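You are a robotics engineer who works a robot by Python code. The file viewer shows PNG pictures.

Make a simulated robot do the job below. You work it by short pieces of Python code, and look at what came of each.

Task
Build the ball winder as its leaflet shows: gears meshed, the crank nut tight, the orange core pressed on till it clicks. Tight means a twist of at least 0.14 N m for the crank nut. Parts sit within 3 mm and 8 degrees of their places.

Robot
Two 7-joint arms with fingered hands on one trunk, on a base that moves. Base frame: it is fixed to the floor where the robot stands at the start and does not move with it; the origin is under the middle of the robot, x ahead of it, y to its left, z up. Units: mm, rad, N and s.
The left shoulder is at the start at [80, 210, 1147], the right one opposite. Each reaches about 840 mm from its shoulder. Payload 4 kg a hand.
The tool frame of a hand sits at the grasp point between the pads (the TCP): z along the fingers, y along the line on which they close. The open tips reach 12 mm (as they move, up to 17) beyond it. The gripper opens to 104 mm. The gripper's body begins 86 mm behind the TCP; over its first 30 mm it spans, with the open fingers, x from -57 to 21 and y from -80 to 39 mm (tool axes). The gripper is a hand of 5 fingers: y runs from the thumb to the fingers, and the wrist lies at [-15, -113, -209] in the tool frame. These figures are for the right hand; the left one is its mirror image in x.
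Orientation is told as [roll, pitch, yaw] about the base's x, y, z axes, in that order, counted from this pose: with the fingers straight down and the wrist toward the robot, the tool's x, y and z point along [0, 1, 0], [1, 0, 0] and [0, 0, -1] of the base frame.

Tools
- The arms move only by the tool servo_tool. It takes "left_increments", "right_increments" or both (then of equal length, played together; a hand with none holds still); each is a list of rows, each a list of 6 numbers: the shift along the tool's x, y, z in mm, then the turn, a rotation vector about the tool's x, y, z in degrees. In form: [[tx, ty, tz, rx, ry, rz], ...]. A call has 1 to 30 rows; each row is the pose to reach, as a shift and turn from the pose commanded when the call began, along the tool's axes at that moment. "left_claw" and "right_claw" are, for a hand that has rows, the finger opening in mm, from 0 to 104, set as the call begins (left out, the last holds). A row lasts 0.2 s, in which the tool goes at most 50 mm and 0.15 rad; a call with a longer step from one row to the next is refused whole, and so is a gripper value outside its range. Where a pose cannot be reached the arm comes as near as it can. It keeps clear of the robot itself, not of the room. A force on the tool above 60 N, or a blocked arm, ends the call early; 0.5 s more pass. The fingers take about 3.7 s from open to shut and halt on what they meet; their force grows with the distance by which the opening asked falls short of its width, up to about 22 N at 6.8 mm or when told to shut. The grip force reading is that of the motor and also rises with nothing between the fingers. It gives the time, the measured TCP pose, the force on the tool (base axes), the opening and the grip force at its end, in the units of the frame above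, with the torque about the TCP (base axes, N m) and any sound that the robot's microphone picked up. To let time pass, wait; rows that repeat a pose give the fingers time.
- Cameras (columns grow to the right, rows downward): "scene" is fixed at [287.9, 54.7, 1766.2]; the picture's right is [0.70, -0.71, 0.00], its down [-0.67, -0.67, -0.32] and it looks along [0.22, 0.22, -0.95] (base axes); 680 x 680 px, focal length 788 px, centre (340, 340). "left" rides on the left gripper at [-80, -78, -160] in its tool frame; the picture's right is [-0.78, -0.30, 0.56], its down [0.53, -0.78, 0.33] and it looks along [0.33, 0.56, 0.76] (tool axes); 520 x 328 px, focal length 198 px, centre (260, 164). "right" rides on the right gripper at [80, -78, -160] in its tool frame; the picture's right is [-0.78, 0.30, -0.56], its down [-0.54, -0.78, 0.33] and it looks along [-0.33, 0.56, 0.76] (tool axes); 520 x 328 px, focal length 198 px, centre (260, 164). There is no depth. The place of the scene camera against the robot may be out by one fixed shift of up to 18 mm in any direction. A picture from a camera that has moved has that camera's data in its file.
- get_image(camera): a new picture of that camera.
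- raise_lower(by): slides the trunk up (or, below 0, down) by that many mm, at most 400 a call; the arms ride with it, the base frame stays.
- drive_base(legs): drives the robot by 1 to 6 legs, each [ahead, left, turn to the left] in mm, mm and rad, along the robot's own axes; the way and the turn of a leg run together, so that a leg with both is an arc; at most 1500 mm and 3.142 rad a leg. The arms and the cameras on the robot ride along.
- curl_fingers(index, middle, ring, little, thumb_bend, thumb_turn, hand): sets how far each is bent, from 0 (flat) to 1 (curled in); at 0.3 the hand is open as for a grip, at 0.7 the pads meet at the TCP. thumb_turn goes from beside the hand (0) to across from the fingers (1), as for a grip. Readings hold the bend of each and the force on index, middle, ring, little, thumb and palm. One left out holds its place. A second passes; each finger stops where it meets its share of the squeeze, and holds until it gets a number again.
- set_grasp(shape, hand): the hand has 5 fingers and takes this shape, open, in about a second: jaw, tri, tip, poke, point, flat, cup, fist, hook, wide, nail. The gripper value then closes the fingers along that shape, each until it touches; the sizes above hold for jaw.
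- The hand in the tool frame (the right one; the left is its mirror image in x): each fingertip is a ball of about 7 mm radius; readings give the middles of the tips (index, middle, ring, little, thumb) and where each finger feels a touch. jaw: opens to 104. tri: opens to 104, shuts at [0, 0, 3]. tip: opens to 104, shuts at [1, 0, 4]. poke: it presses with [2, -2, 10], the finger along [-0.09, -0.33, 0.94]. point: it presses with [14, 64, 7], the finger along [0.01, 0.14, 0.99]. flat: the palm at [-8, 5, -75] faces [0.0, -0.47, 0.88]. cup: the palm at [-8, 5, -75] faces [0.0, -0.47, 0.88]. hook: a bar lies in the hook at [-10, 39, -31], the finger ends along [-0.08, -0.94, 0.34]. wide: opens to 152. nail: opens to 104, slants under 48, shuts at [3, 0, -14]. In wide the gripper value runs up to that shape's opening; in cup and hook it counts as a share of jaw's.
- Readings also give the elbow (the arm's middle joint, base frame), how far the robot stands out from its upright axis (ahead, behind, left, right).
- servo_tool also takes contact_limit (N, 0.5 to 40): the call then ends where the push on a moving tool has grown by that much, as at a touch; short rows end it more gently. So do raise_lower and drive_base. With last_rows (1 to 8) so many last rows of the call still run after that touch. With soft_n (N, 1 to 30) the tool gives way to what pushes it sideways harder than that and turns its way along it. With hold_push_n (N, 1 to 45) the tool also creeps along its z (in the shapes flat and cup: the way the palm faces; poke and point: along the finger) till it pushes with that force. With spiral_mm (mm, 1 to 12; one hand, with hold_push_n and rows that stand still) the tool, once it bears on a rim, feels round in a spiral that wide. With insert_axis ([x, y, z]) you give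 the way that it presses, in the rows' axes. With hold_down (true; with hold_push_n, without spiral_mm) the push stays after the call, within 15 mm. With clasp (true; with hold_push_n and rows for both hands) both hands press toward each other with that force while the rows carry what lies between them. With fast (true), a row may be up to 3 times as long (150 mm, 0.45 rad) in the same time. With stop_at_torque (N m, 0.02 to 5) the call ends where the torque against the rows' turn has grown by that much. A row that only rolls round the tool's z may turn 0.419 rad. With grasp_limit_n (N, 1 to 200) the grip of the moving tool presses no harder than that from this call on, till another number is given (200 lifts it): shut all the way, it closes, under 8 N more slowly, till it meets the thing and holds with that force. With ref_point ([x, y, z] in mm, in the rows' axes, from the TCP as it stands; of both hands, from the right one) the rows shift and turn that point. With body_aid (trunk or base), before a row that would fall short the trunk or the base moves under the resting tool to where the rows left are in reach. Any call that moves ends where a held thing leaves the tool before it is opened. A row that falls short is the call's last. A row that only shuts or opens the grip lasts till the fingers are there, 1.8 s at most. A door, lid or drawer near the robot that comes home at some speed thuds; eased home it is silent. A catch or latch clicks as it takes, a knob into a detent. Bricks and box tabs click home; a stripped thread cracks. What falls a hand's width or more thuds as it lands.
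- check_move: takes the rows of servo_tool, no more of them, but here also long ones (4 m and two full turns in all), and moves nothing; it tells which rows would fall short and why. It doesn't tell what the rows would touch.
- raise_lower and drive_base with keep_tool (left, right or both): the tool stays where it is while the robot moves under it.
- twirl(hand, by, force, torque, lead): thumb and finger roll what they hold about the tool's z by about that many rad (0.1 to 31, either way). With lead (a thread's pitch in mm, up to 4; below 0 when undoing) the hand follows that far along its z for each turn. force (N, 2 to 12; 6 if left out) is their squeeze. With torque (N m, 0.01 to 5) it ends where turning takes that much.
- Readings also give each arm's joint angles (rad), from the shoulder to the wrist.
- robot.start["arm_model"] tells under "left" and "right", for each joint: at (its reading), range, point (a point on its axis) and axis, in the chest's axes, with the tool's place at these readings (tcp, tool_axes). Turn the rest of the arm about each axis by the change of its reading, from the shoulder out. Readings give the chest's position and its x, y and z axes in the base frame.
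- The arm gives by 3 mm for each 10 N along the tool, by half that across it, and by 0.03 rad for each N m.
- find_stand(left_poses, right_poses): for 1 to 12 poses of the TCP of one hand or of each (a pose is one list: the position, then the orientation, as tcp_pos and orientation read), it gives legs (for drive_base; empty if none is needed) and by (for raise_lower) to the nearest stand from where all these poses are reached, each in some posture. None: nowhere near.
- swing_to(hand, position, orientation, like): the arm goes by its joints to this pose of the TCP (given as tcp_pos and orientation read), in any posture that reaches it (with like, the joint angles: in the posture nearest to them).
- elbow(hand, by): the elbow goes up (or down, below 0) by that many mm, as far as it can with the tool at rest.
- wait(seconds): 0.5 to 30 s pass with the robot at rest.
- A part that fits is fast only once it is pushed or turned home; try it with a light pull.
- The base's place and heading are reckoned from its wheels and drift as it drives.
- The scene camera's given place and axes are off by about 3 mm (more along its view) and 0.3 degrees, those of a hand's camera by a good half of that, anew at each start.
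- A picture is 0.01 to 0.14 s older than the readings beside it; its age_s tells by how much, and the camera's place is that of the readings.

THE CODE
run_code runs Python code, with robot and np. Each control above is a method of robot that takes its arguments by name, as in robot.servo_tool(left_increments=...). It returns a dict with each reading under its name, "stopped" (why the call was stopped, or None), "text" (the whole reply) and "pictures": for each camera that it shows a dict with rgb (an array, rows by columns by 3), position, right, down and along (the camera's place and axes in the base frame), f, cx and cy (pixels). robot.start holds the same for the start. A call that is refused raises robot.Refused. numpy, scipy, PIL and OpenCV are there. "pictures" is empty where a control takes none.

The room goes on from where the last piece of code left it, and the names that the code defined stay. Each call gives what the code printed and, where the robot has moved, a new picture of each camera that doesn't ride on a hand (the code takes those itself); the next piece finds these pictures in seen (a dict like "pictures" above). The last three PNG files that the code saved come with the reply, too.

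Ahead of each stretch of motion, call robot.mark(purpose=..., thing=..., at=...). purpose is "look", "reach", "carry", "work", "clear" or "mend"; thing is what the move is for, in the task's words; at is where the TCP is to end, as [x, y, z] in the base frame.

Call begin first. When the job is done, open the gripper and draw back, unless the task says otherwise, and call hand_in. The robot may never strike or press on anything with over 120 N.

Request:
begin()

```text
The code runs in /workdir/runs/start0.
t: 0.0
left_tcp_pos: [399.1, 413.2, 1069.1]
left_orientation: [-0.002, 0.003, -0.001]
left_force: [0.3, 0.1, -0.5]
left_moment: [0.04, -0.03, -0.01]
left_width: 103.7
left_grasp_force: 0.1
left_shape: jaw
left_bend: [0.3, 0.3, 0.3, 0.3, 0.3, 0.97]
left_finger forces: [0.0, 0.1, 0.0, 0.0, 0.0, 0.1]
left_fingertips: [[-5.5, 57.8, 2.4], [11.4, 59.4, 3.5], [27.7, 59.7, 0.2], [43.0, 56.6, -19.0], [0.3, -58.9, 1.7]]
left_joint angles: [1.257, 1.162, -0.504, 1.864, 1.136, -2.014, 0.087]
left_elbow: [156.3, 469.1, 1012.1]
right_tcp_pos: [492.9, -21.3, 1059.5]
right_orientation: [0.0, 0.001, 0.0]
right_force: [-0.3, -0.1, -0.6]
right_moment: [0.03, -0.03, 0.03]
right_width: 103.7
right_grasp_force: 0.1
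right_shape: jaw
right_bend: [0.3, 0.3, 0.3, 0.3, 0.3, 0.97]
right_finger forces: [0.1, 0.0, 0.1, 0.0, 0.1, 0.1]
right_fingertips: [[6.2, 58.0, 3.1], [-11.4, 58.8, 3.5], [-28.0, 59.2, -0.3], [-43.2, 56.3, -19.0], [0.3, -58.9, 2.1]]
right_joint angles: [-0.824, 1.114, 0.375, 1.705, -0.737, -2.014, -0.04]
right_elbow: [250.8, -13.2, 999.7]
trunk travel left (down, up): [-522.0, 318.0]
robot x, y, heading: [-1.0, 2.0, 0.001]
stands out: [569.0, 270.0, 537.0, 299.0]
chest position: [2.1, 2.7, 1146.7]
chest axes: [[1.0, 0.0, -0.0022], [0.0, 1.0, -0.0017], [0.0022, 0.0017, 1.0]]
at 0 s; pictures: scene
```

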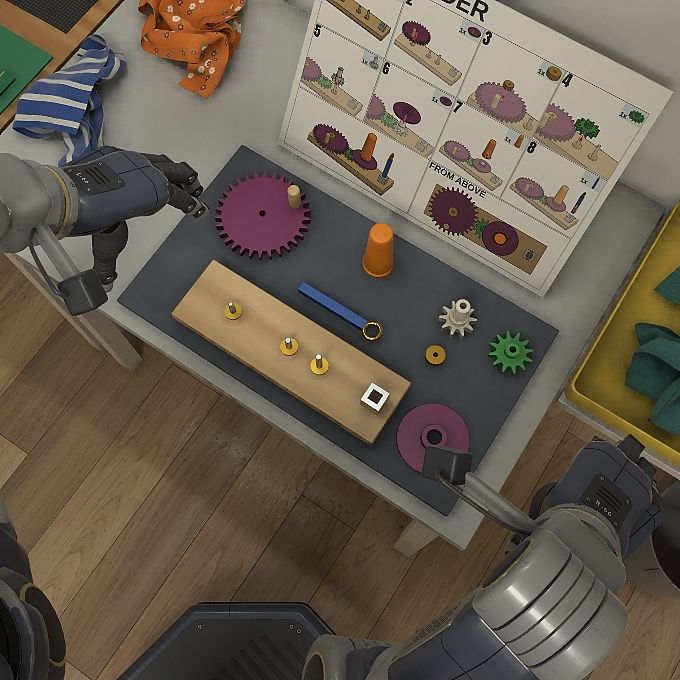

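```python
from PIL import Image
import cv2, os
print(robot.start.keys())
print(robot.start['pictures'].keys())
def save(a,n): Image.fromarray(a).save(n)
def crop(p,x0,y0,x1,y1,s,n):
    a=p['rgb'] if isinstance(p,dict) else p
    im=Image.fromarray(a[y0:y1,x0:x1]).resize(((x1-x0)*s,(y1-y0)*s),Image.LANCZOS); im.save(n)
S=robot.get_image(camera='scene'); print(S.keys()); 
S0=S['pictures']['scene']; print({k:v for k,v in S0.items() if k!='rgb'})
L0=robot.get_image(camera='left')['pictures']['left']
R0=robot.get_image(camera='right')['pictures']['right']
crop(S0,270,0,680,300,3,'a.png')
crop(L0,0,0,520,328,2,'b.png')
crop(R0,0,0,520,328,2,'c.png')
print(robot.start['arm_model'])
```

```text
dict_keys(['stopped', 'text', 't', 'left_tcp_pos', 'left_orientation', 'left_force', 'left_moment', 'left_width', 'left_grasp_force', 'left_shape', 'left_bend', 'left_finger forces', 'left_fingertips', 'left_joint angles', 'left_elbow', 'right_tcp_pos', 'right_orientation', 'right_force', 'right_moment', 'right_width', 'right_grasp_force', 'right_shape', 'right_bend', 'right_finger forces', 'right_fingertips', 'right_joint angles', 'right_elbow', 'trunk travel left (down, up)', 'robot x, y, heading', 'stands out', 'chest position', 'chest axes', 'pictures', 'arm_model'])
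dict_keys(['scene', 'right', 'left'])
dict_keys(['stopped', 'text', 'taken', 'pictures'])
{'position': array([ 287.9,   54.7, 1766.2]), 'right': array([ 0.7045, -0.7097,  0.    ]), 'down': array([-0.6733, -0.6684, -0.3159]), 'along': array([ 0.2242,  0.2226, -0.9488]), 'f': 787.5, 'cx': 340.0, 'cy': 340.0, 'age_s': 0.027}
{'left': {'at': [1.25664, 1.16291, -0.50457, 1.86454, 1.13638, -2.01324, 0.08779], 'range': [[-1.8675, 1.8675], [-1.15192, 2.16421], [-2.56563, 2.56563], [0.03491, 2.56563], [-2.86234, 2.86234], [-2.00713, 2.00713], [-3.00197, 3.00197]], 'point': [[77.3, 207.9, 70.6], [77.5, 208.0, 0.6], [103.1, 286.6, -34.9], [151.5, 466.5, -133.9], [186.8, 441.0, -46.0], [280.4, 424.4, 134.5], [322.7, 424.6, 78.7]], 'axis': [[-0.0022, -0.0017, 1.0], [0.951, -0.3091, 0.0016], [-0.2846, -0.8737, 0.3946], [0.7742, -0.4522, -0.4428], [-0.4587, 0.0811, -0.8849], [-0.0698, -0.996, -0.0551], [-0.6041, -0.0018, 0.7969]], 'slides': [False, False, False, False, False, False, False], 'tcp': [394.5, 409.9, -74.4], 'tool_axes': [[-0.0001, 1.0, 0.0022], [1.0, 0.0001, 0.0029], [0.0029, 0.0022, -1.0]]}, 'right': {'at': [-0.82414, 1.11317, 0.37542, 1.70466, -0.73723, -2.01376, -0.03944], 'range': [[-1.8675, 1.8675], [-1.15192, 2.16421], [-2.56563, 2.56563], [0.03491, 2.56563], [-2.86234, 2.86234], [-2.00713, 2.00713], [-3.00197, 3.00197]], 'point': [[77.3, -212.1, 69.9], [77.5, -212.0, -0.1], [132.4, -152.7, -39.6], [249.6, -15.2, -148.6], [280.2, -32.0, -57.0], [374.1, -39.6, 124.0], [416.4, -39.5, 68.2]], 'axis': [[0.0022, 0.0017, -1.0], [0.7339, -0.6792, 0.0005], [0.6104, 0.6592, -0.4393], [0.5735, -0.7502, -0.329], [0.4601, -0.0373, 0.8871], [-0.0311, -0.9992, -0.0259], [0.6045, 0.0018, -0.7966]], 'slides': [False, False, False, False, False, False, False], 'tcp': [488.3, -24.2, -84.8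], 'tool_axes': [[-0.0003, 1.0, 0.002], [1.0, 0.0003, 0.0034], [0.0034, 0.002, -1.0]]}}
at 0 s; pictures: a.png, b.png, c.png
```

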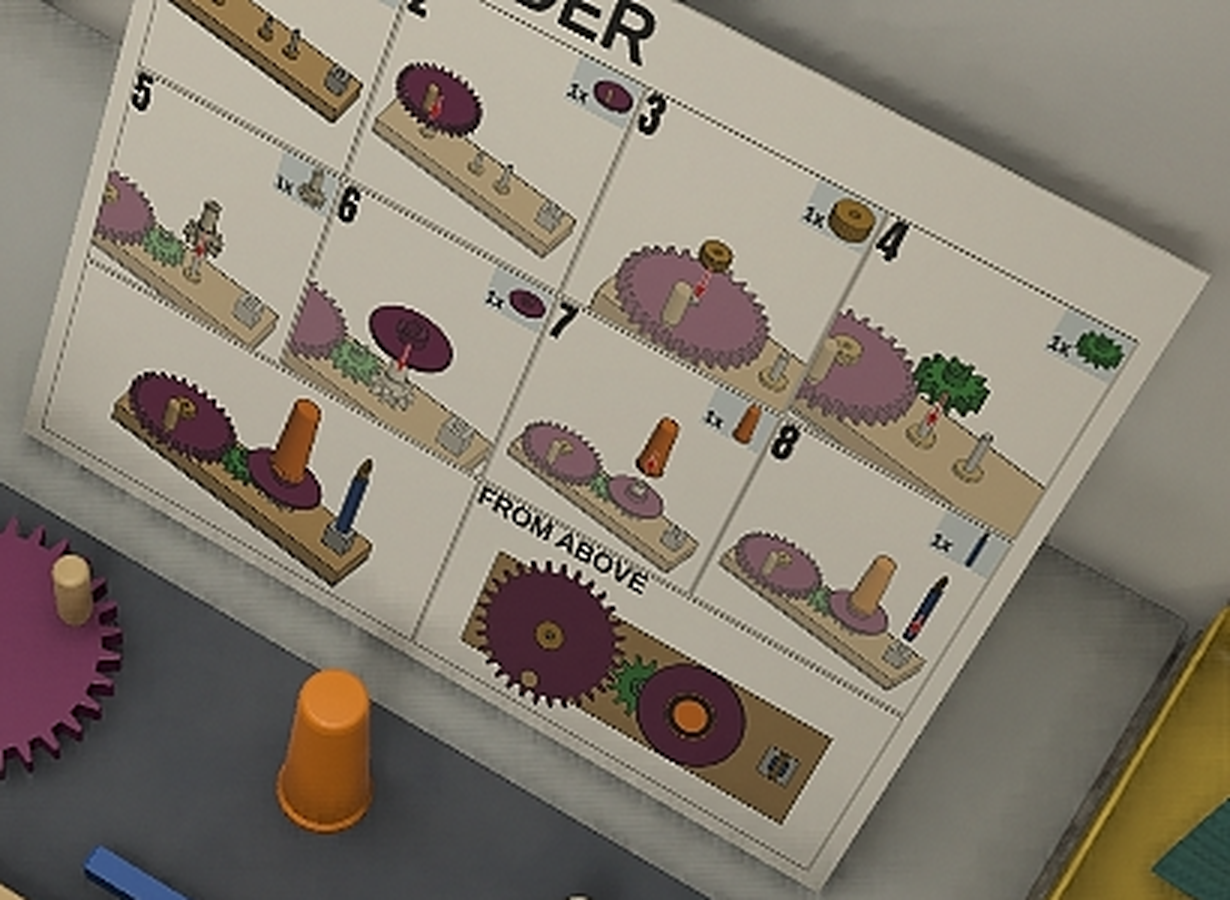

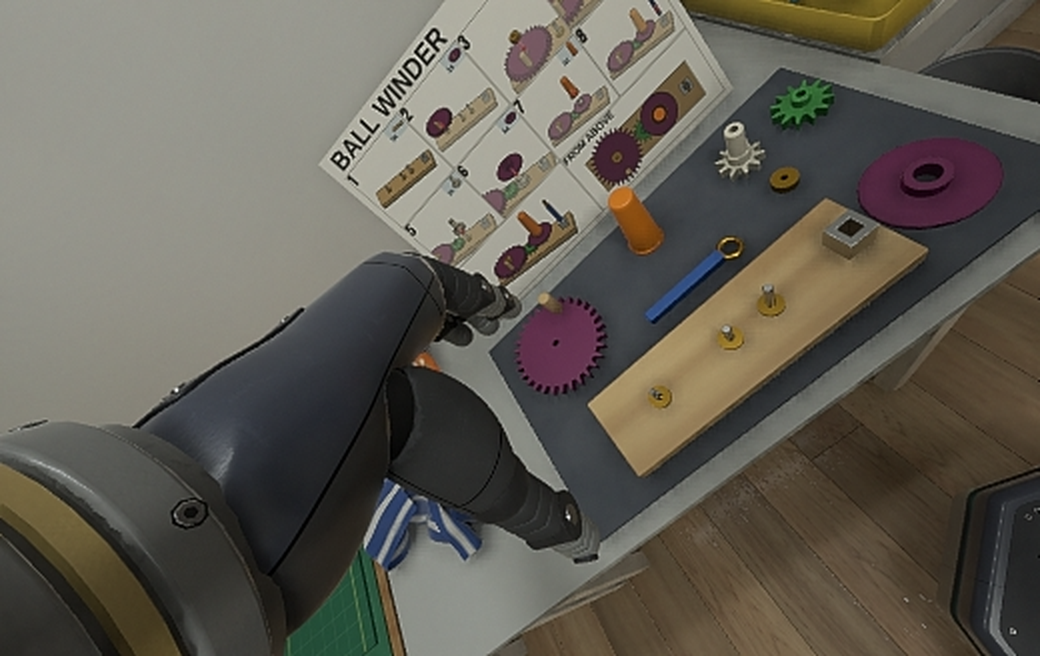

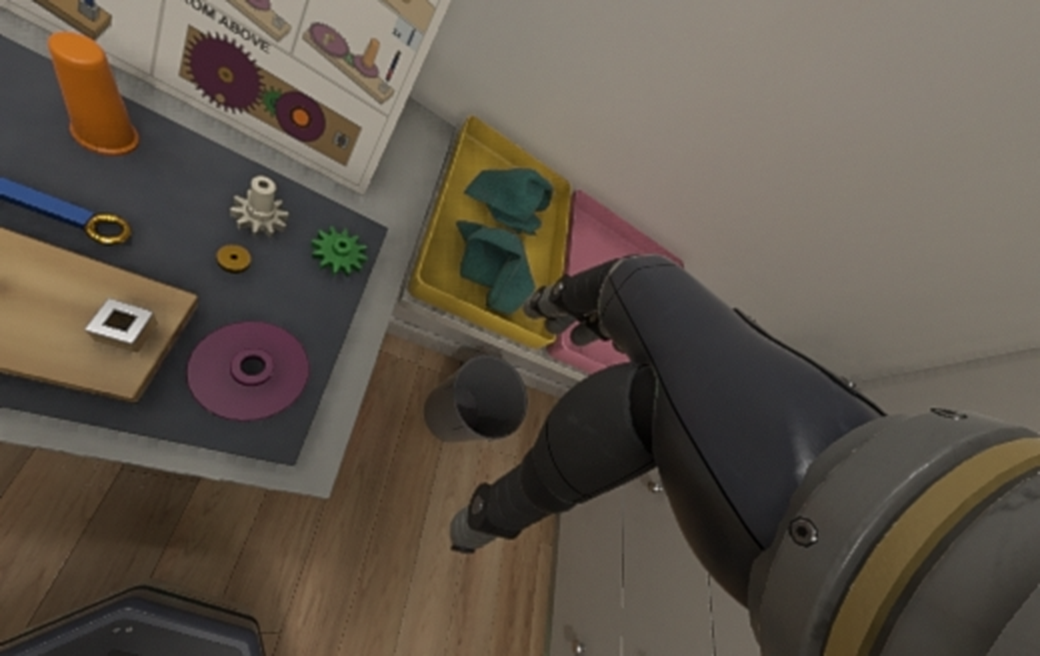

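```python
def avg(cam,n=8):
    ps=[robot.get_image(camera=cam)['pictures'][cam] for _ in range(n)]
    p=dict(ps[0]); p['rgb']=np.clip(np.mean([q['rgb'].astype(float) for q in ps],0)+.5,0,255).astype(np.uint8); return p
S0=avg('scene');L0=avg('left');R0=avg('right')
print(np.abs(S0['rgb'].astype(int)-robot.start['pictures']['scene']['rgb']).mean())
for p in (L0,R0): print({k:v for k,v in p.items() if k!='rgb'})
crop(S0,160,160,360,360,5,'a.png')
crop(S0,340,280,550,490,5,'b.png')
crop(S0,260,210,460,440,5,'c.png')
```

```text
0.6044701557093426
{'position': array([ 323.7,  333.3, 1229.9]), 'right': array([-0.2969, -0.7767, -0.5555]), 'down': array([-0.7771,  0.5346, -0.3321]), 'along': array([ 0.5549,  0.333 , -0.7624]), 'f': 197.9, 'cx': 260.0, 'cy': 164.0, 'age_s': 0.044}
{'position': array([ 416.1,   59.2, 1221.9]), 'right': array([ 0.2952, -0.7755,  0.5581]), 'down': array([-0.7779, -0.5343, -0.3309]), 'along': array([ 0.5548, -0.3364, -0.7609]), 'f': 197.9, 'cx': 260.0, 'cy': 164.0, 'age_s': 0.018}
at 0 s; pictures: a.png, b.png, c.png
```

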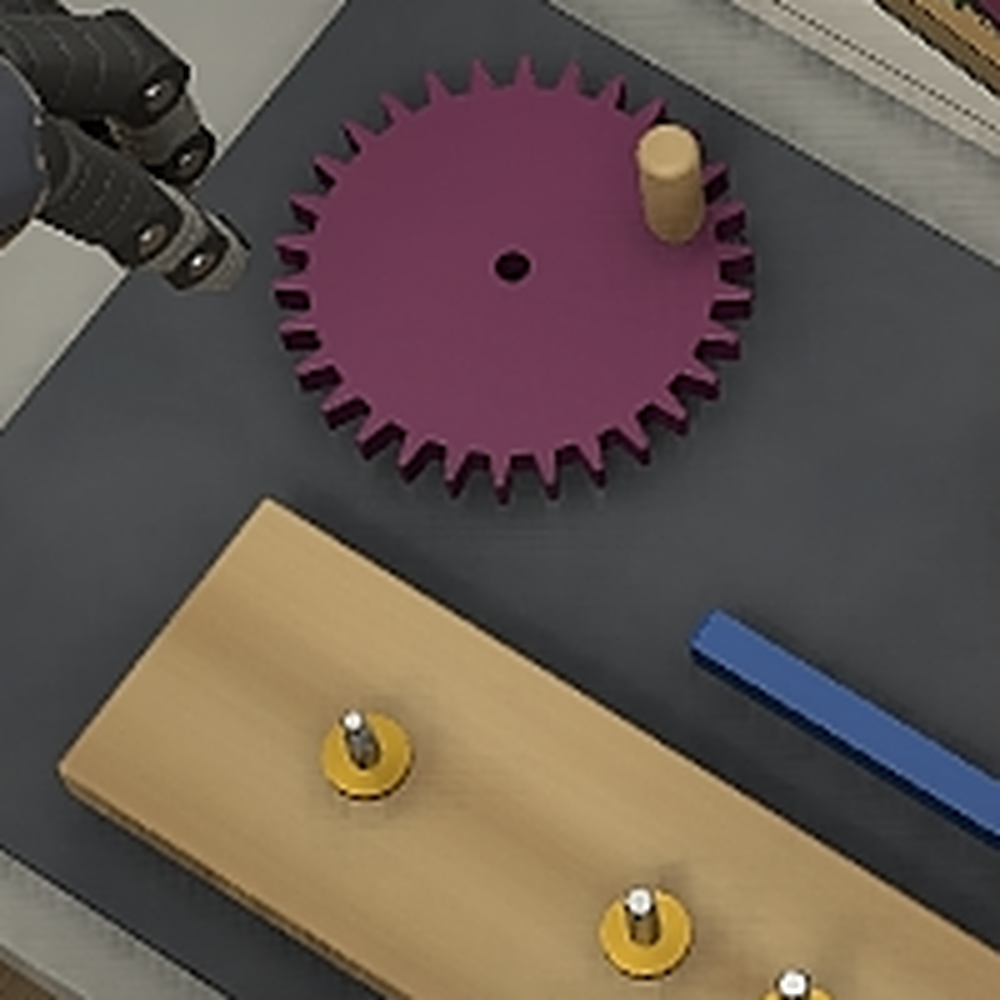

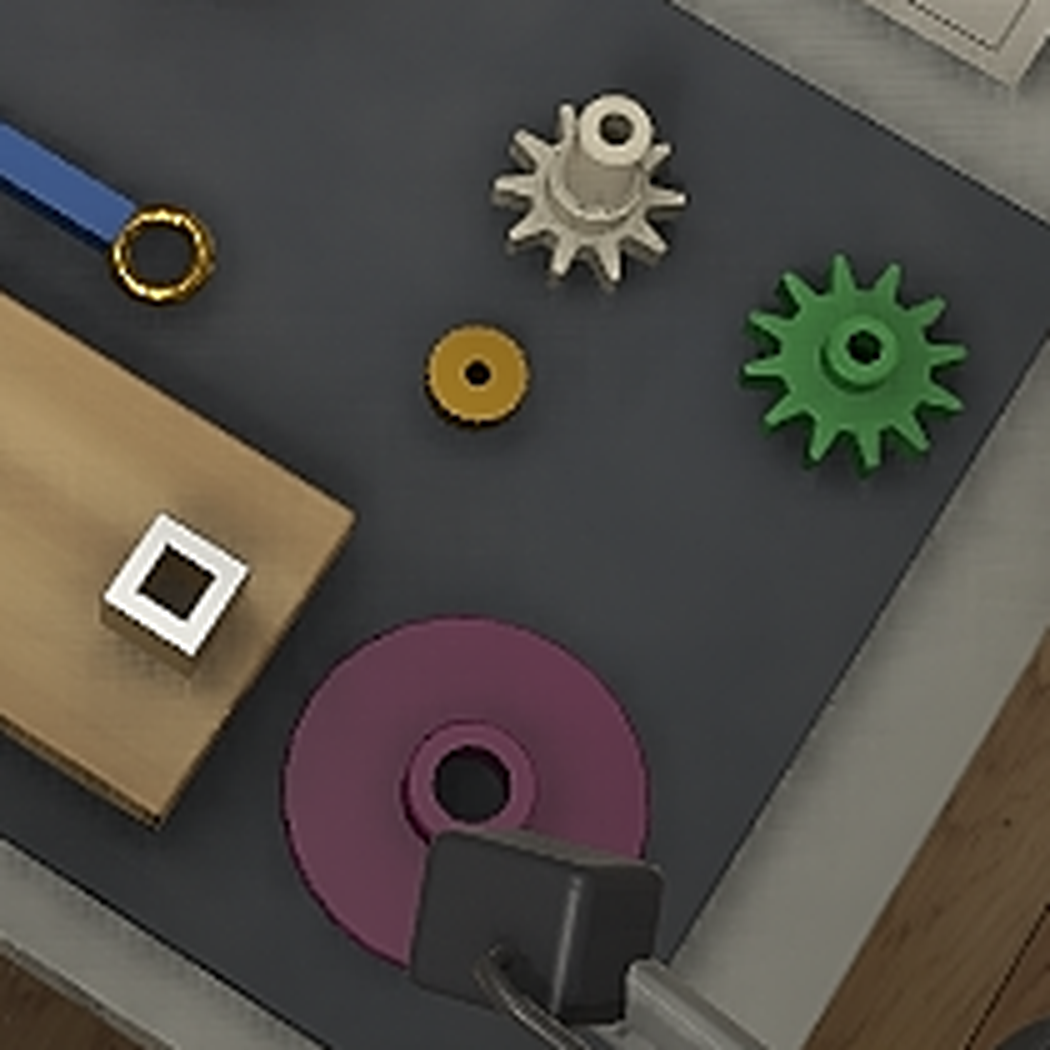

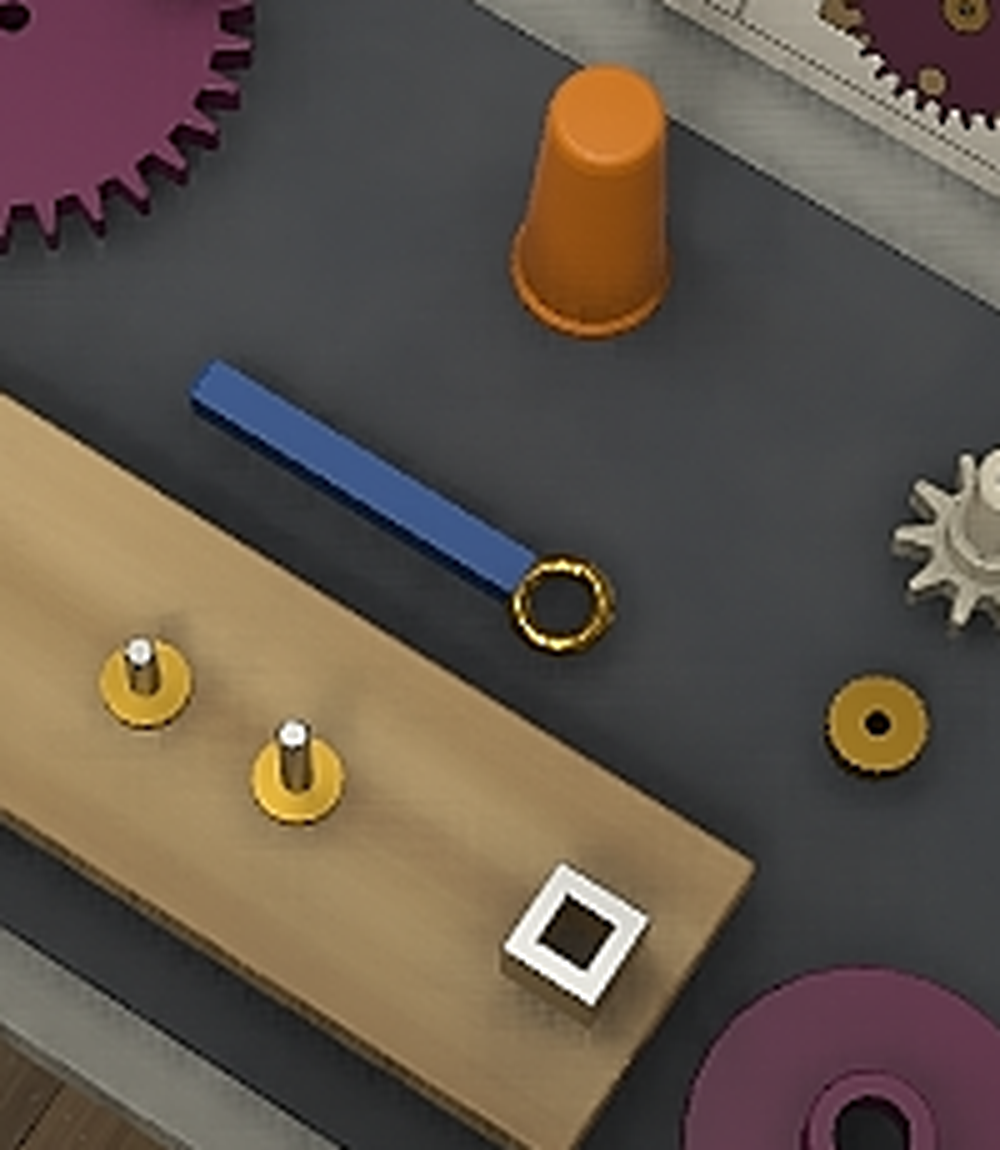

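```python
crop(L0,240,80,400,250,6,'a.png')
crop(L0,340,25,520,165,6,'b.png')
crop(R0,0,60,200,240,6,'c.png')
```

```text
at 0 s; pictures: a.png, b.png, c.png
```

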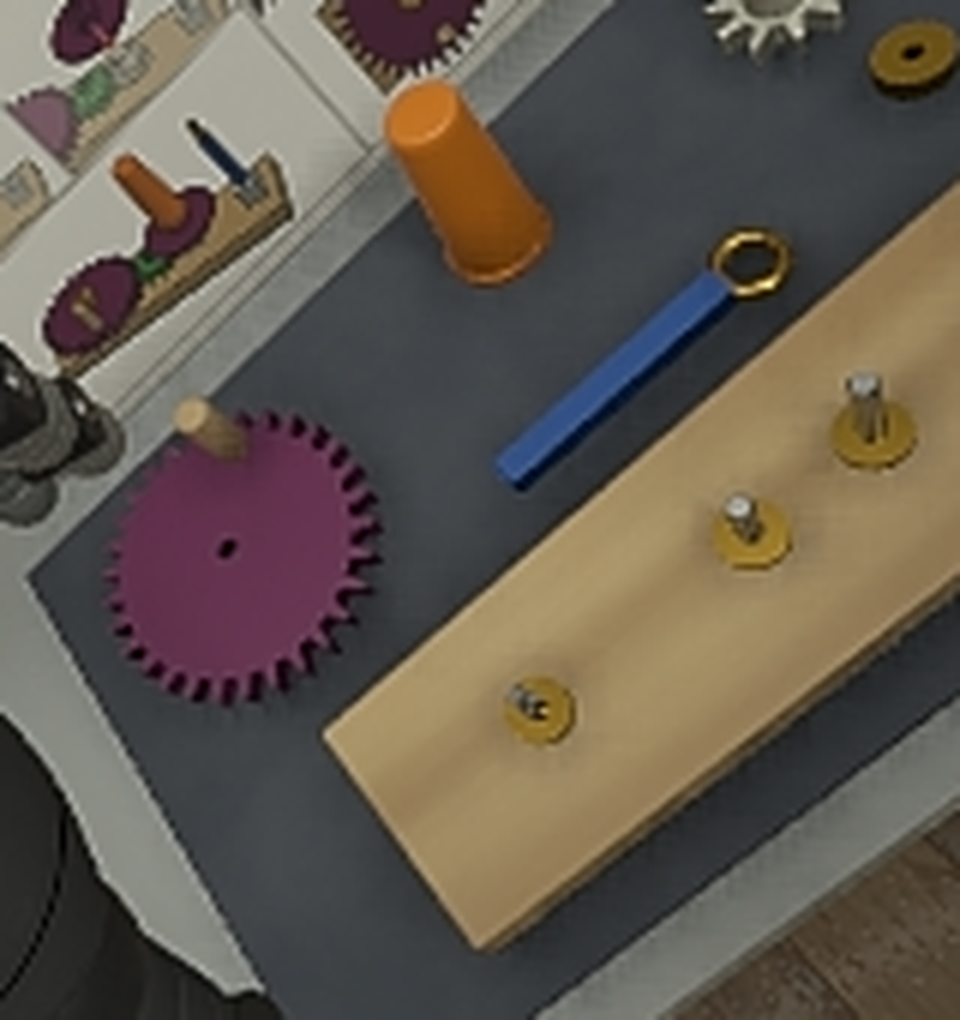

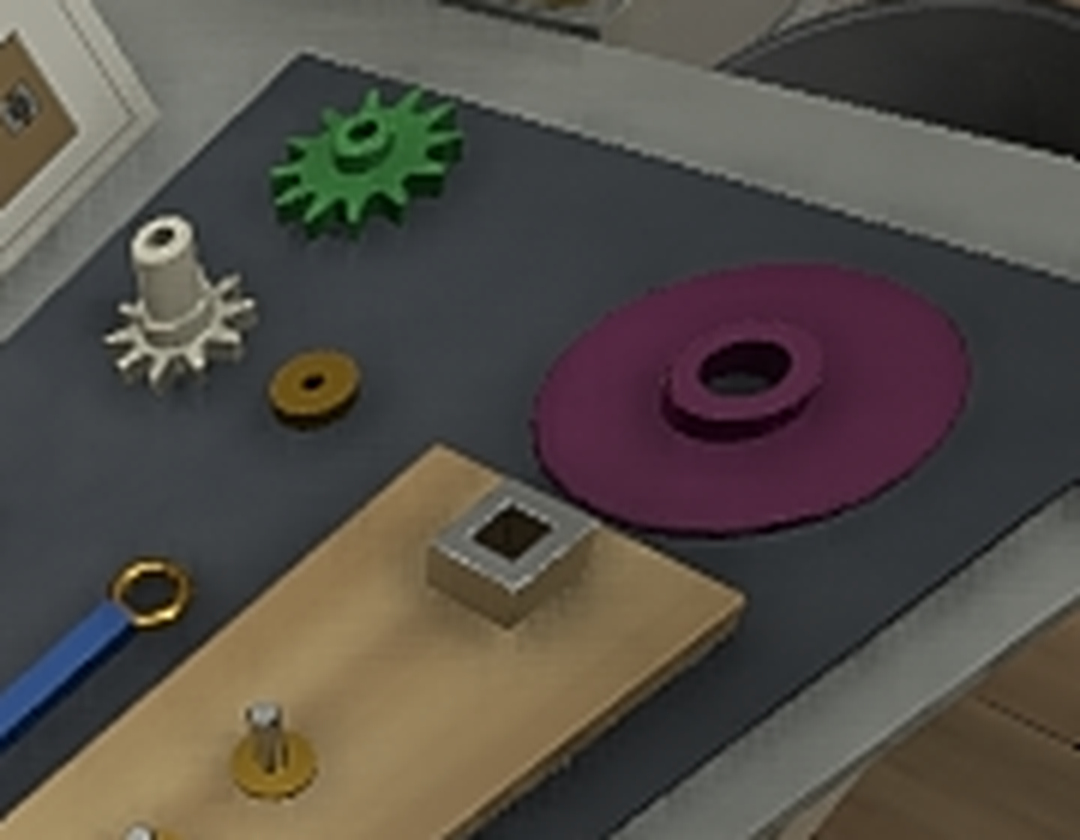

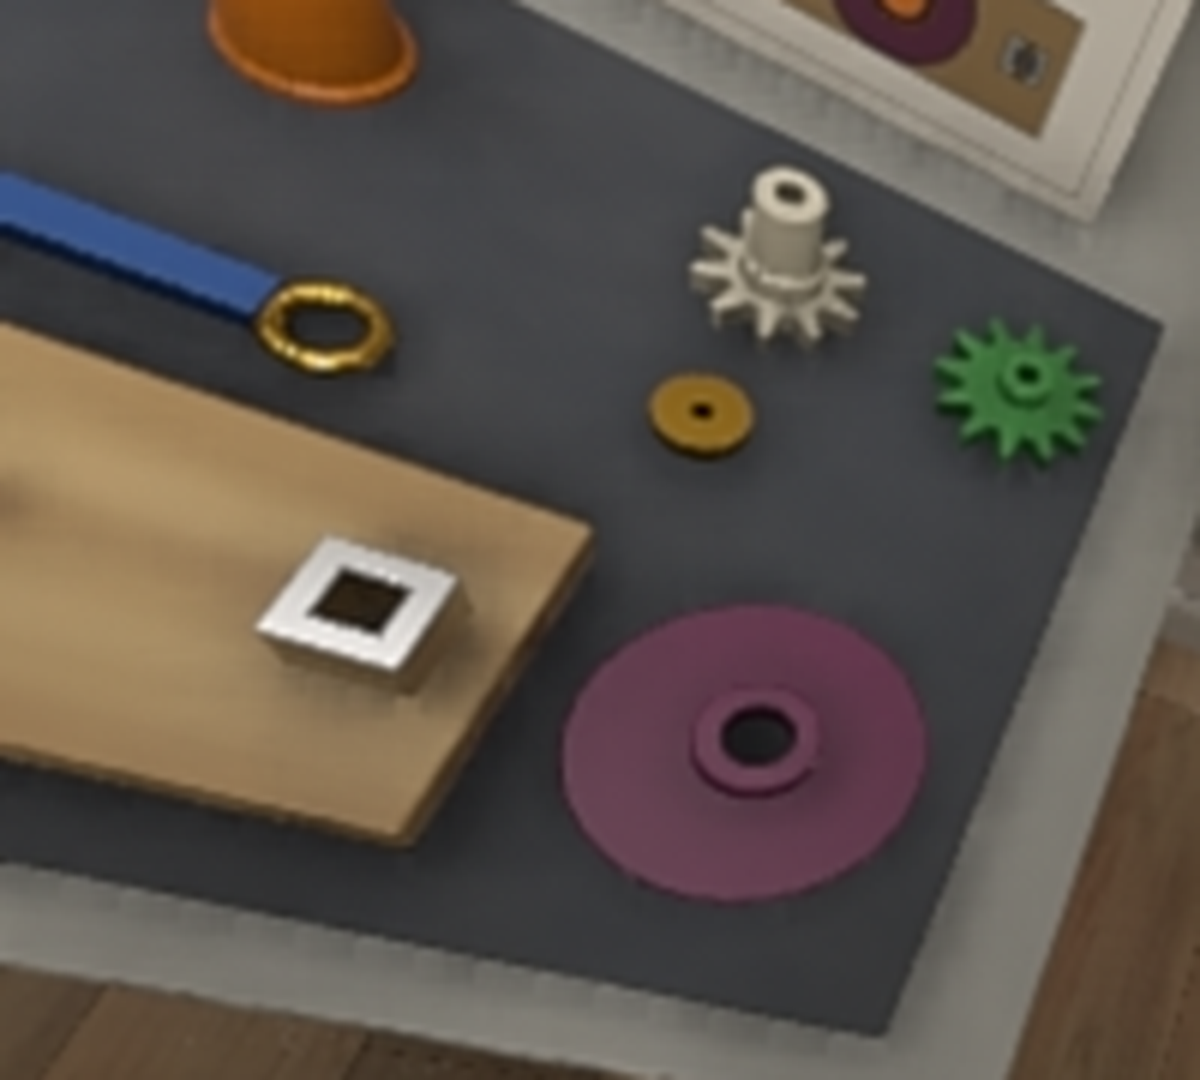

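```python
from scipy.optimize import least_squares
from scipy.spatial.transform import Rotation as Rot
np.set_printoptions(precision=2,suppress=True,linewidth=150)
Sa=lambda x,y:(160+x/5,160+y/5); Sb=lambda x,y:(340+x/5,280+y/5); Sc=lambda x,y:(260+x/5,210+y/5)
La=lambda x,y:(240+x/6,80+y/6); Lb=lambda x,y:(340+x/6,25+y/6); Rc=lambda x,y:(x/6,60+y/6)
obs={
'big':dict(S=Sa(512,266),L=La(227,547)),
'handle':dict(S=Sa(668,152),L=La(192,414)),
'bFL':dict(S=Sa(267,498),L=La(323,735)),
'bNL':dict(S=Sa(58,768),L=La(478,948)),
'p1':dict(S=Sa(353,720),L=La(520,696)),
'w1':dict(S=Sa(367,754),L=La(540,709)),
'p2':dict(S=Sa(640,901),L=La(738,507)),
'w2':dict(S=Sa(646,932),L=La(752,533)),
'p3':dict(S=Sc(293,734),L=La(863,384)),
'w3':dict(S=Sc(298,778),L=La(874,433)),
'bFR':dict(S=Sb(356,515),L=Lb(437,444),R=Rc(594,527)),
'bNR':dict(S=Sb(158,820),L=Lb(745,599),R=Rc(405,836)),
'sFL':dict(S=Sb(163,513),L=Lb(428,545),R=Rc(329,535)),
'sFR':dict(S=Sb(249,570),L=Lb(513,480),R=Rc(459,573)),
'sNR':dict(S=Sb(193,656),L=Lb(597,520),R=Rc(395,671)),
'sNL':dict(S=Sb(104,596),L=Lb(513,590),R=Rc(256,628)),
'nut':dict(S=Sb(478,373),L=Lb(314,383),R=Rc(702,411)),
'white':dict(S=Sb(617,129),L=Lb(163,236),R=Rc(790,192)),
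'green':dict(S=Sb(864,346),L=Lb(362,131),R=Rc(1027,374)),
'disc':dict(S=Sb(472,782),L=Lb(745,366),R=Rc(757,736)),
'ring':dict(S=Sb(163,254),L=Lb(151,593),R=Rc(326,326)),
'core':dict(S=Sc(608,115),L=La(422,113)),
}
def camR(p):
    M=np.array([p['right'],p['down'],p['along']]); u,s,vt=np.linalg.svd(M); return u@vt
def proj(p,X):
    c=(np.asarray(X,float)-p['position'])@camR(p).T
    return np.stack([p['cx']+p['f']*c[...,0]/c[...,2],p['cy']+p['f']*c[...,1]/c[...,2]],-1)
def ray(p,uv):
    d=np.array([(uv[0]-p['cx'])/p['f'],(uv[1]-p['cy'])/p['f'],1])@camR(p); return d/np.linalg.norm(d)
def onz(p,uv,z):
    d=ray(p,uv); return p['position']+d*(z-p['position'][2])/d[2]
def tri(lst):
    A=np.zeros((3,3));b=np.zeros(3)
    for p,uv in lst:
        d=ray(p,uv);M=np.eye(3)-np.outer(d,d);A+=M;b+=M@p['position']
    return np.linalg.solve(A,b)
def adj(p,d):
    # d: shift & rotvec in camera axes
    q=dict(p);M=camR(p);q['position']=p['position']+d[:3]@M
    M2=Rot.from_rotvec(d[3:6]).as_matrix().T@M
    q['right'],q['down'],q['along']=M2;return q
cams=dict(S=S0,L=L0,R=R0)
names=list(obs)
X0=np.array([tri([(cams[c],uv) for c,uv in obs[n].items()]) for n in names])
for n in names:
    if 'R' in obs[n]: print(n,tri([(cams[c],obs[n][c]) for c in 'LR']))
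def res(v):
    cs={c:adj(cams[c],v[6*i:6*i+6]) for i,c in enumerate('SLR')}
    X=v[18:].reshape(-1,3);r=[]
    for n,x in zip(names,X):
        for c,uv in obs[n].items(): r+=list((proj(cs[c],x)-uv)/0.25)
    r+=list(v[0:3]/10)+list(v[3:6]/0.004)
    for o in (6,12): r+=list(v[o:o+3]/1.3)+list(v[o+3:o+6]/0.0025)
    return np.array(r)
sol=least_squares(res,np.r_[np.zeros(18),X0.ravel()],x_scale='jac')
v=sol.x;print(sol.cost,len(sol.fun)-len(v))
for i in range(3): print(v[6*i:6*i+3],np.degrees(v[6*i+3:6*i+6]))
P=dict(zip(names,v[18:].reshape(-1,3)))
for n in names: print(n,P[n])
CAL={'scene':v[0:6],'left':v[6:12],'right':v[12:18]}
print(adj(S0,v[:6])['position'])
```

```text
bFR [539.48 170.15 830.38]
bNR [452.16 151.95 828.22]
sFL [500.72 200.68 854.05]
sFR [504.82 175.76 855.71]
sNR [480.32 170.63 855.84]
sNL [475.73 195.65 855.2 ]
nut [589.88 175.05 820.14]
white [645.73 187.58 864.02]
green [659.39 110.71 830.12]
disc [510.76 105.55 825.66]
ring [558.52 254.43 813.64]
31.456215015593376 44
[ 9.91 -0.69  4.68] [ 0.13 -0.15 -0.14]
[-0.66 -0.52  1.12] [0.05 0.03 0.06]
[ 0.21  1.2  -0.88] [ 0.03  0.01 -0.1 ]
big [571.04 471.81 823.4 ]
handle [611.69 451.23 858.58]
bFL [479.1  466.2  826.92]
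bNL [391.32 447.15 829.18]
p1 [447.51 392.55 858.33]
w1 [447.9  392.34 834.96]
p2 [465.22 308.96 858.49]
w2 [464.93 308.77 834.87]
p3 [474.04 264.68 870.93]
w3 [474.04 264.43 834.68]
bFR [539.06 170.21 829.99]
bNR [451.57 152.   827.26]
sFL [500.47 200.55 853.59]
sFR [504.59 175.63 855.44]
sNR [480.09 170.68 855.08]
sNL [475.56 195.7  854.77]
nut [589.82 175.17 819.79]
white [645.91 187.77 863.63]
green [659.74 110.72 829.47]
disc [511.06 105.39 824.74]
ring [558.32 254.53 813.62]
core [633.36 316.52 896.61]
[ 296.4    49.17 1761.98]
at 0 s; pictures: none, as the robot has not moved
```

```python
S1=adj(S0,CAL['scene']);L1=adj(L0,CAL['left']);R1=adj(R0,CAL['right'])
def rect(p,o,ex,ey,w,h,s):
    # o: top-left 3D, ex right, ey down
    xs,ys=np.meshgrid((np.arange(int(w*s))+.5)/s,(np.arange(int(h*s))+.5)/s)
    X=np.asarray(o,float)+xs[...,None]*np.asarray(ex,float)+ys[...,None]*np.asarray(ey,float)
    uv=proj(p,X).astype(np.float32)-.5
    return cv2.remap(p['rgb'],uv[...,0],uv[...,1],cv2.INTER_CUBIC)
BR=tri([(S1,(542.5,297)),(L1,Lb(160,118)),(R1,Rc(1090,222))]);print(BR)
TL=None
print(tri([(S1,(559,329.5)),(L1,Lb(303,53)),(R1,Rc(1164,325))]))
print(tri([(S1,(244,145)),(L1,La(27,578))]))
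print(tri([(S1,(447,515)),(R1,Rc(885,1037))]))
BL=onz(S1,(278,144),BR[2]);print(BL)
ex=(BR-BL);W=np.linalg.norm(ex);ex/=W;print(W,ex)
d=ray(S1,(674,91)); t=((BR-S1['position'])@ex)/(d@ex); TR=S1['position']+t*d; print(TR)
ey=BR-TR;H=np.linalg.norm(ey);ey/=H;print(H,ey)
LEAF=(TR-ex*W,ex,ey,W,H)
save(rect(S1,*LEAF,3.5),'a.png');save(rect(R1,*LEAF,3.5),'b.png');save(rect(L1,*LEAF,3),'c.png')
```

```text
[751.3  131.82 804.26]
[730.03  86.74 805.88]
[633.12 580.29 799.38]
[453.14  31.63 827.56]
[665.98 543.46 804.26]
420.3872705722434 [ 0.2  -0.98  0.  ]
[ 875.01  157.46 1095.  ]
317.006210455449 [-0.39 -0.08 -0.92]
at 0 s; pictures: a.png, b.png, c.png
```

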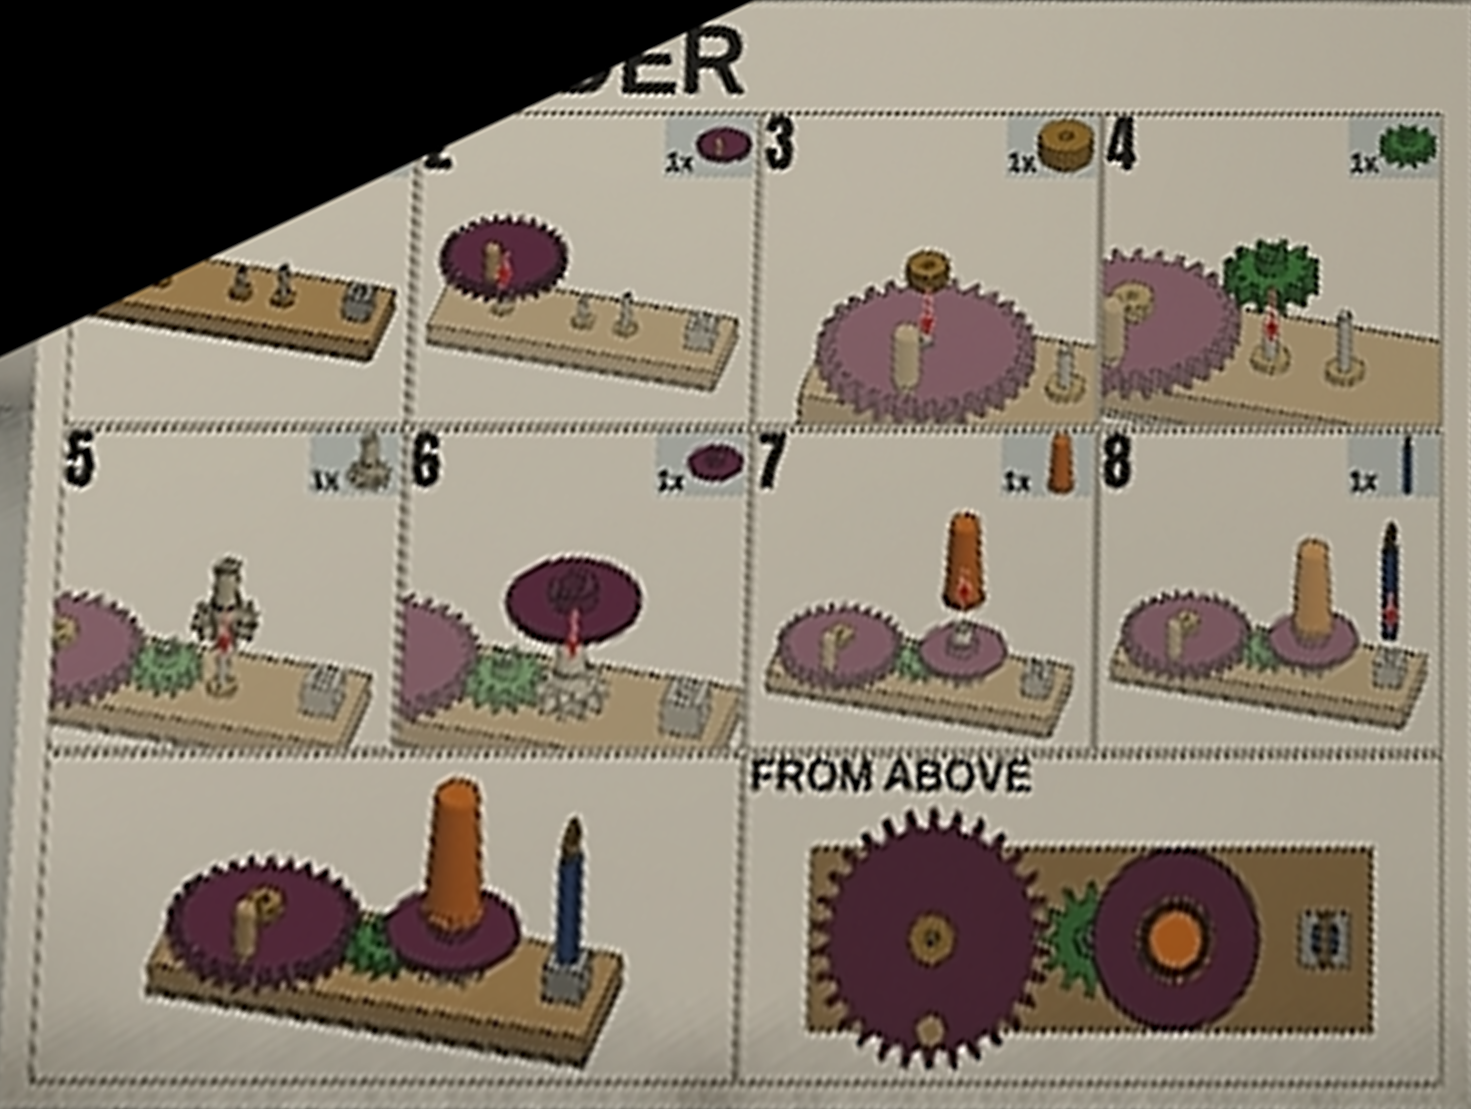

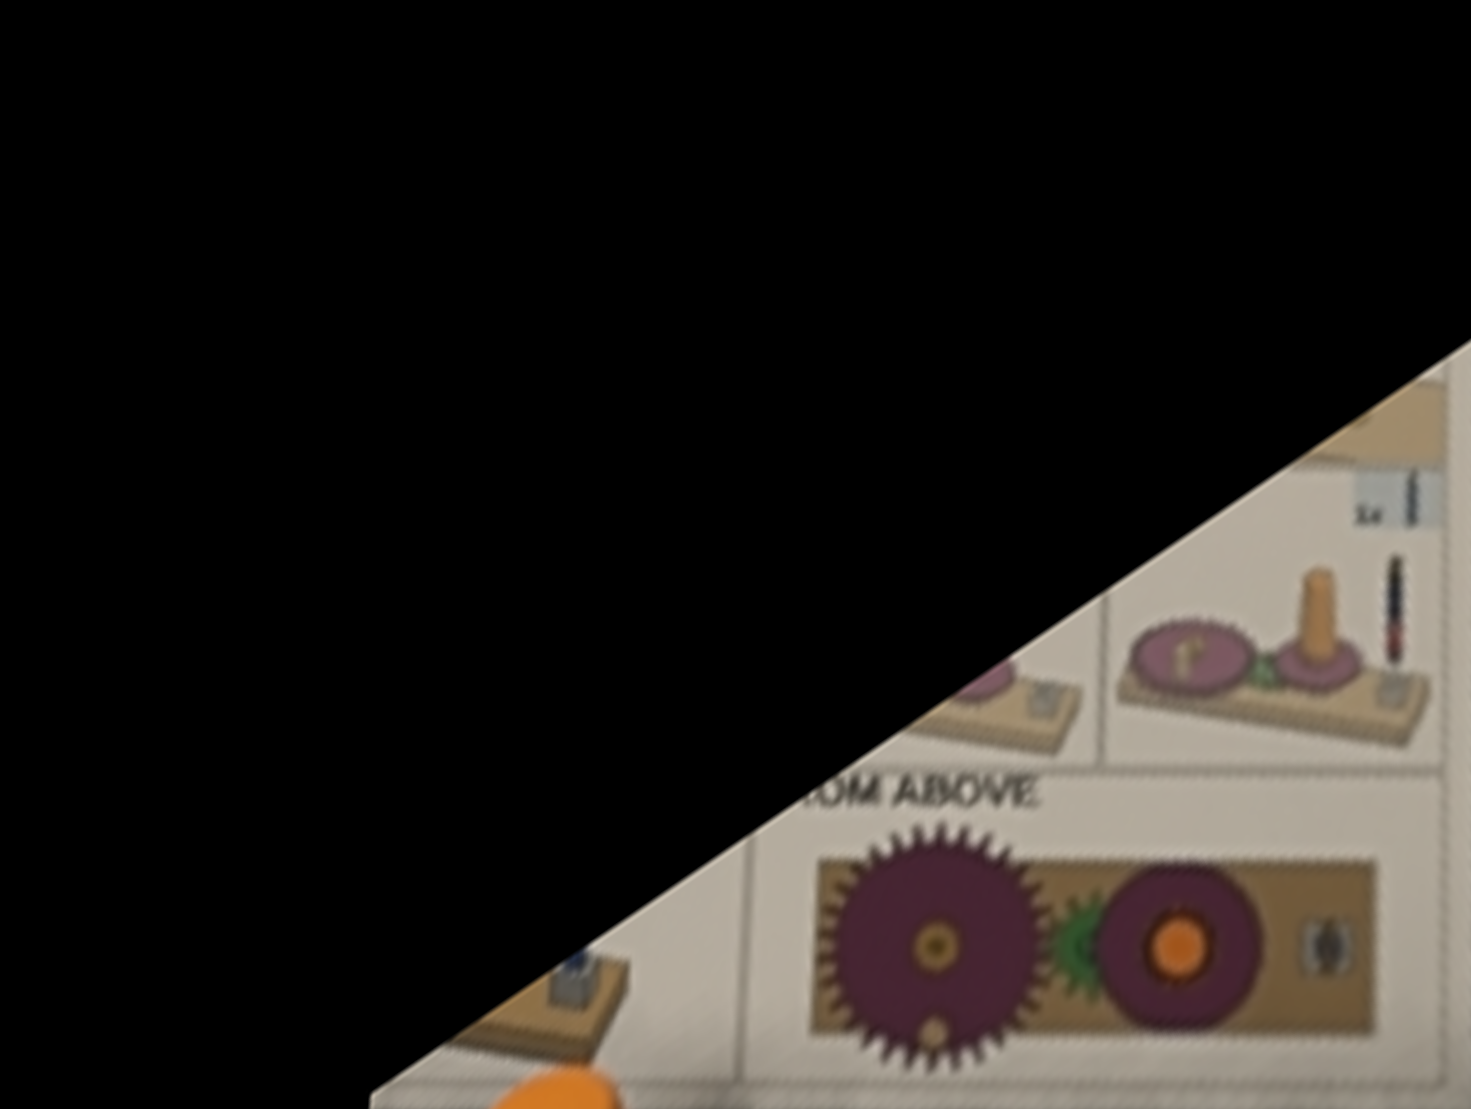

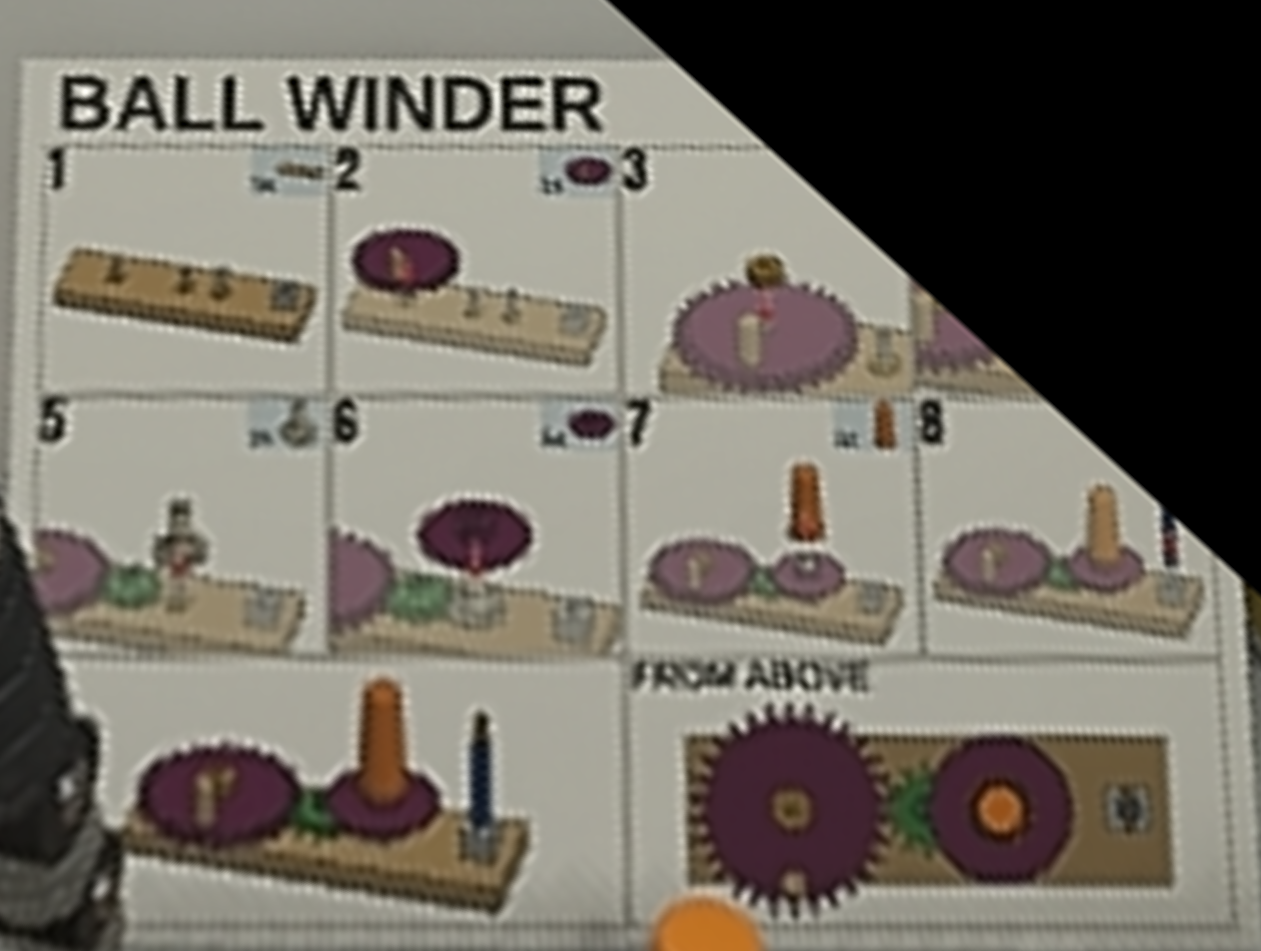

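```python
from PIL import ImageDraw
def top(p,c,z,half,s,grid=10):
    # up = +x, right = -y
    a=rect(p,[c[0]+half,c[1]+half,z],[0,-1,0],[-1,0,0],2*half,2*half,s)
    im=Image.fromarray(a);d=ImageDraw.Draw(im,'RGBA')
    if grid:
        for k in range(-int(half//grid),int(half//grid)+1):
            q=(half+k*grid)*s;col=(0,255,255,140 if k==0 else 50)
            d.line([(q,0),(q,2*half*s)],fill=col);d.line([(0,q),(2*half*s,q)],fill=col)
    return np.array(im)
def gam(a,g=0.7): return (255*(a/255.)**g).astype(np.uint8)
save(gam(np.hstack([top(S1,P['big'],P['big'][2],75,5),top(L1,P['big'],P['big'][2],75,5)])),'a.png')
rows=[]
for n in ['nut','green','white','disc']:
    rows.append(np.vstack([top(c,P[n],P[n][2],48,4) for c in (S1,L1,R1)]))
save(gam(np.hstack(rows)),'b.png')
```

```text
at 0 s; pictures: a.png, b.png
```

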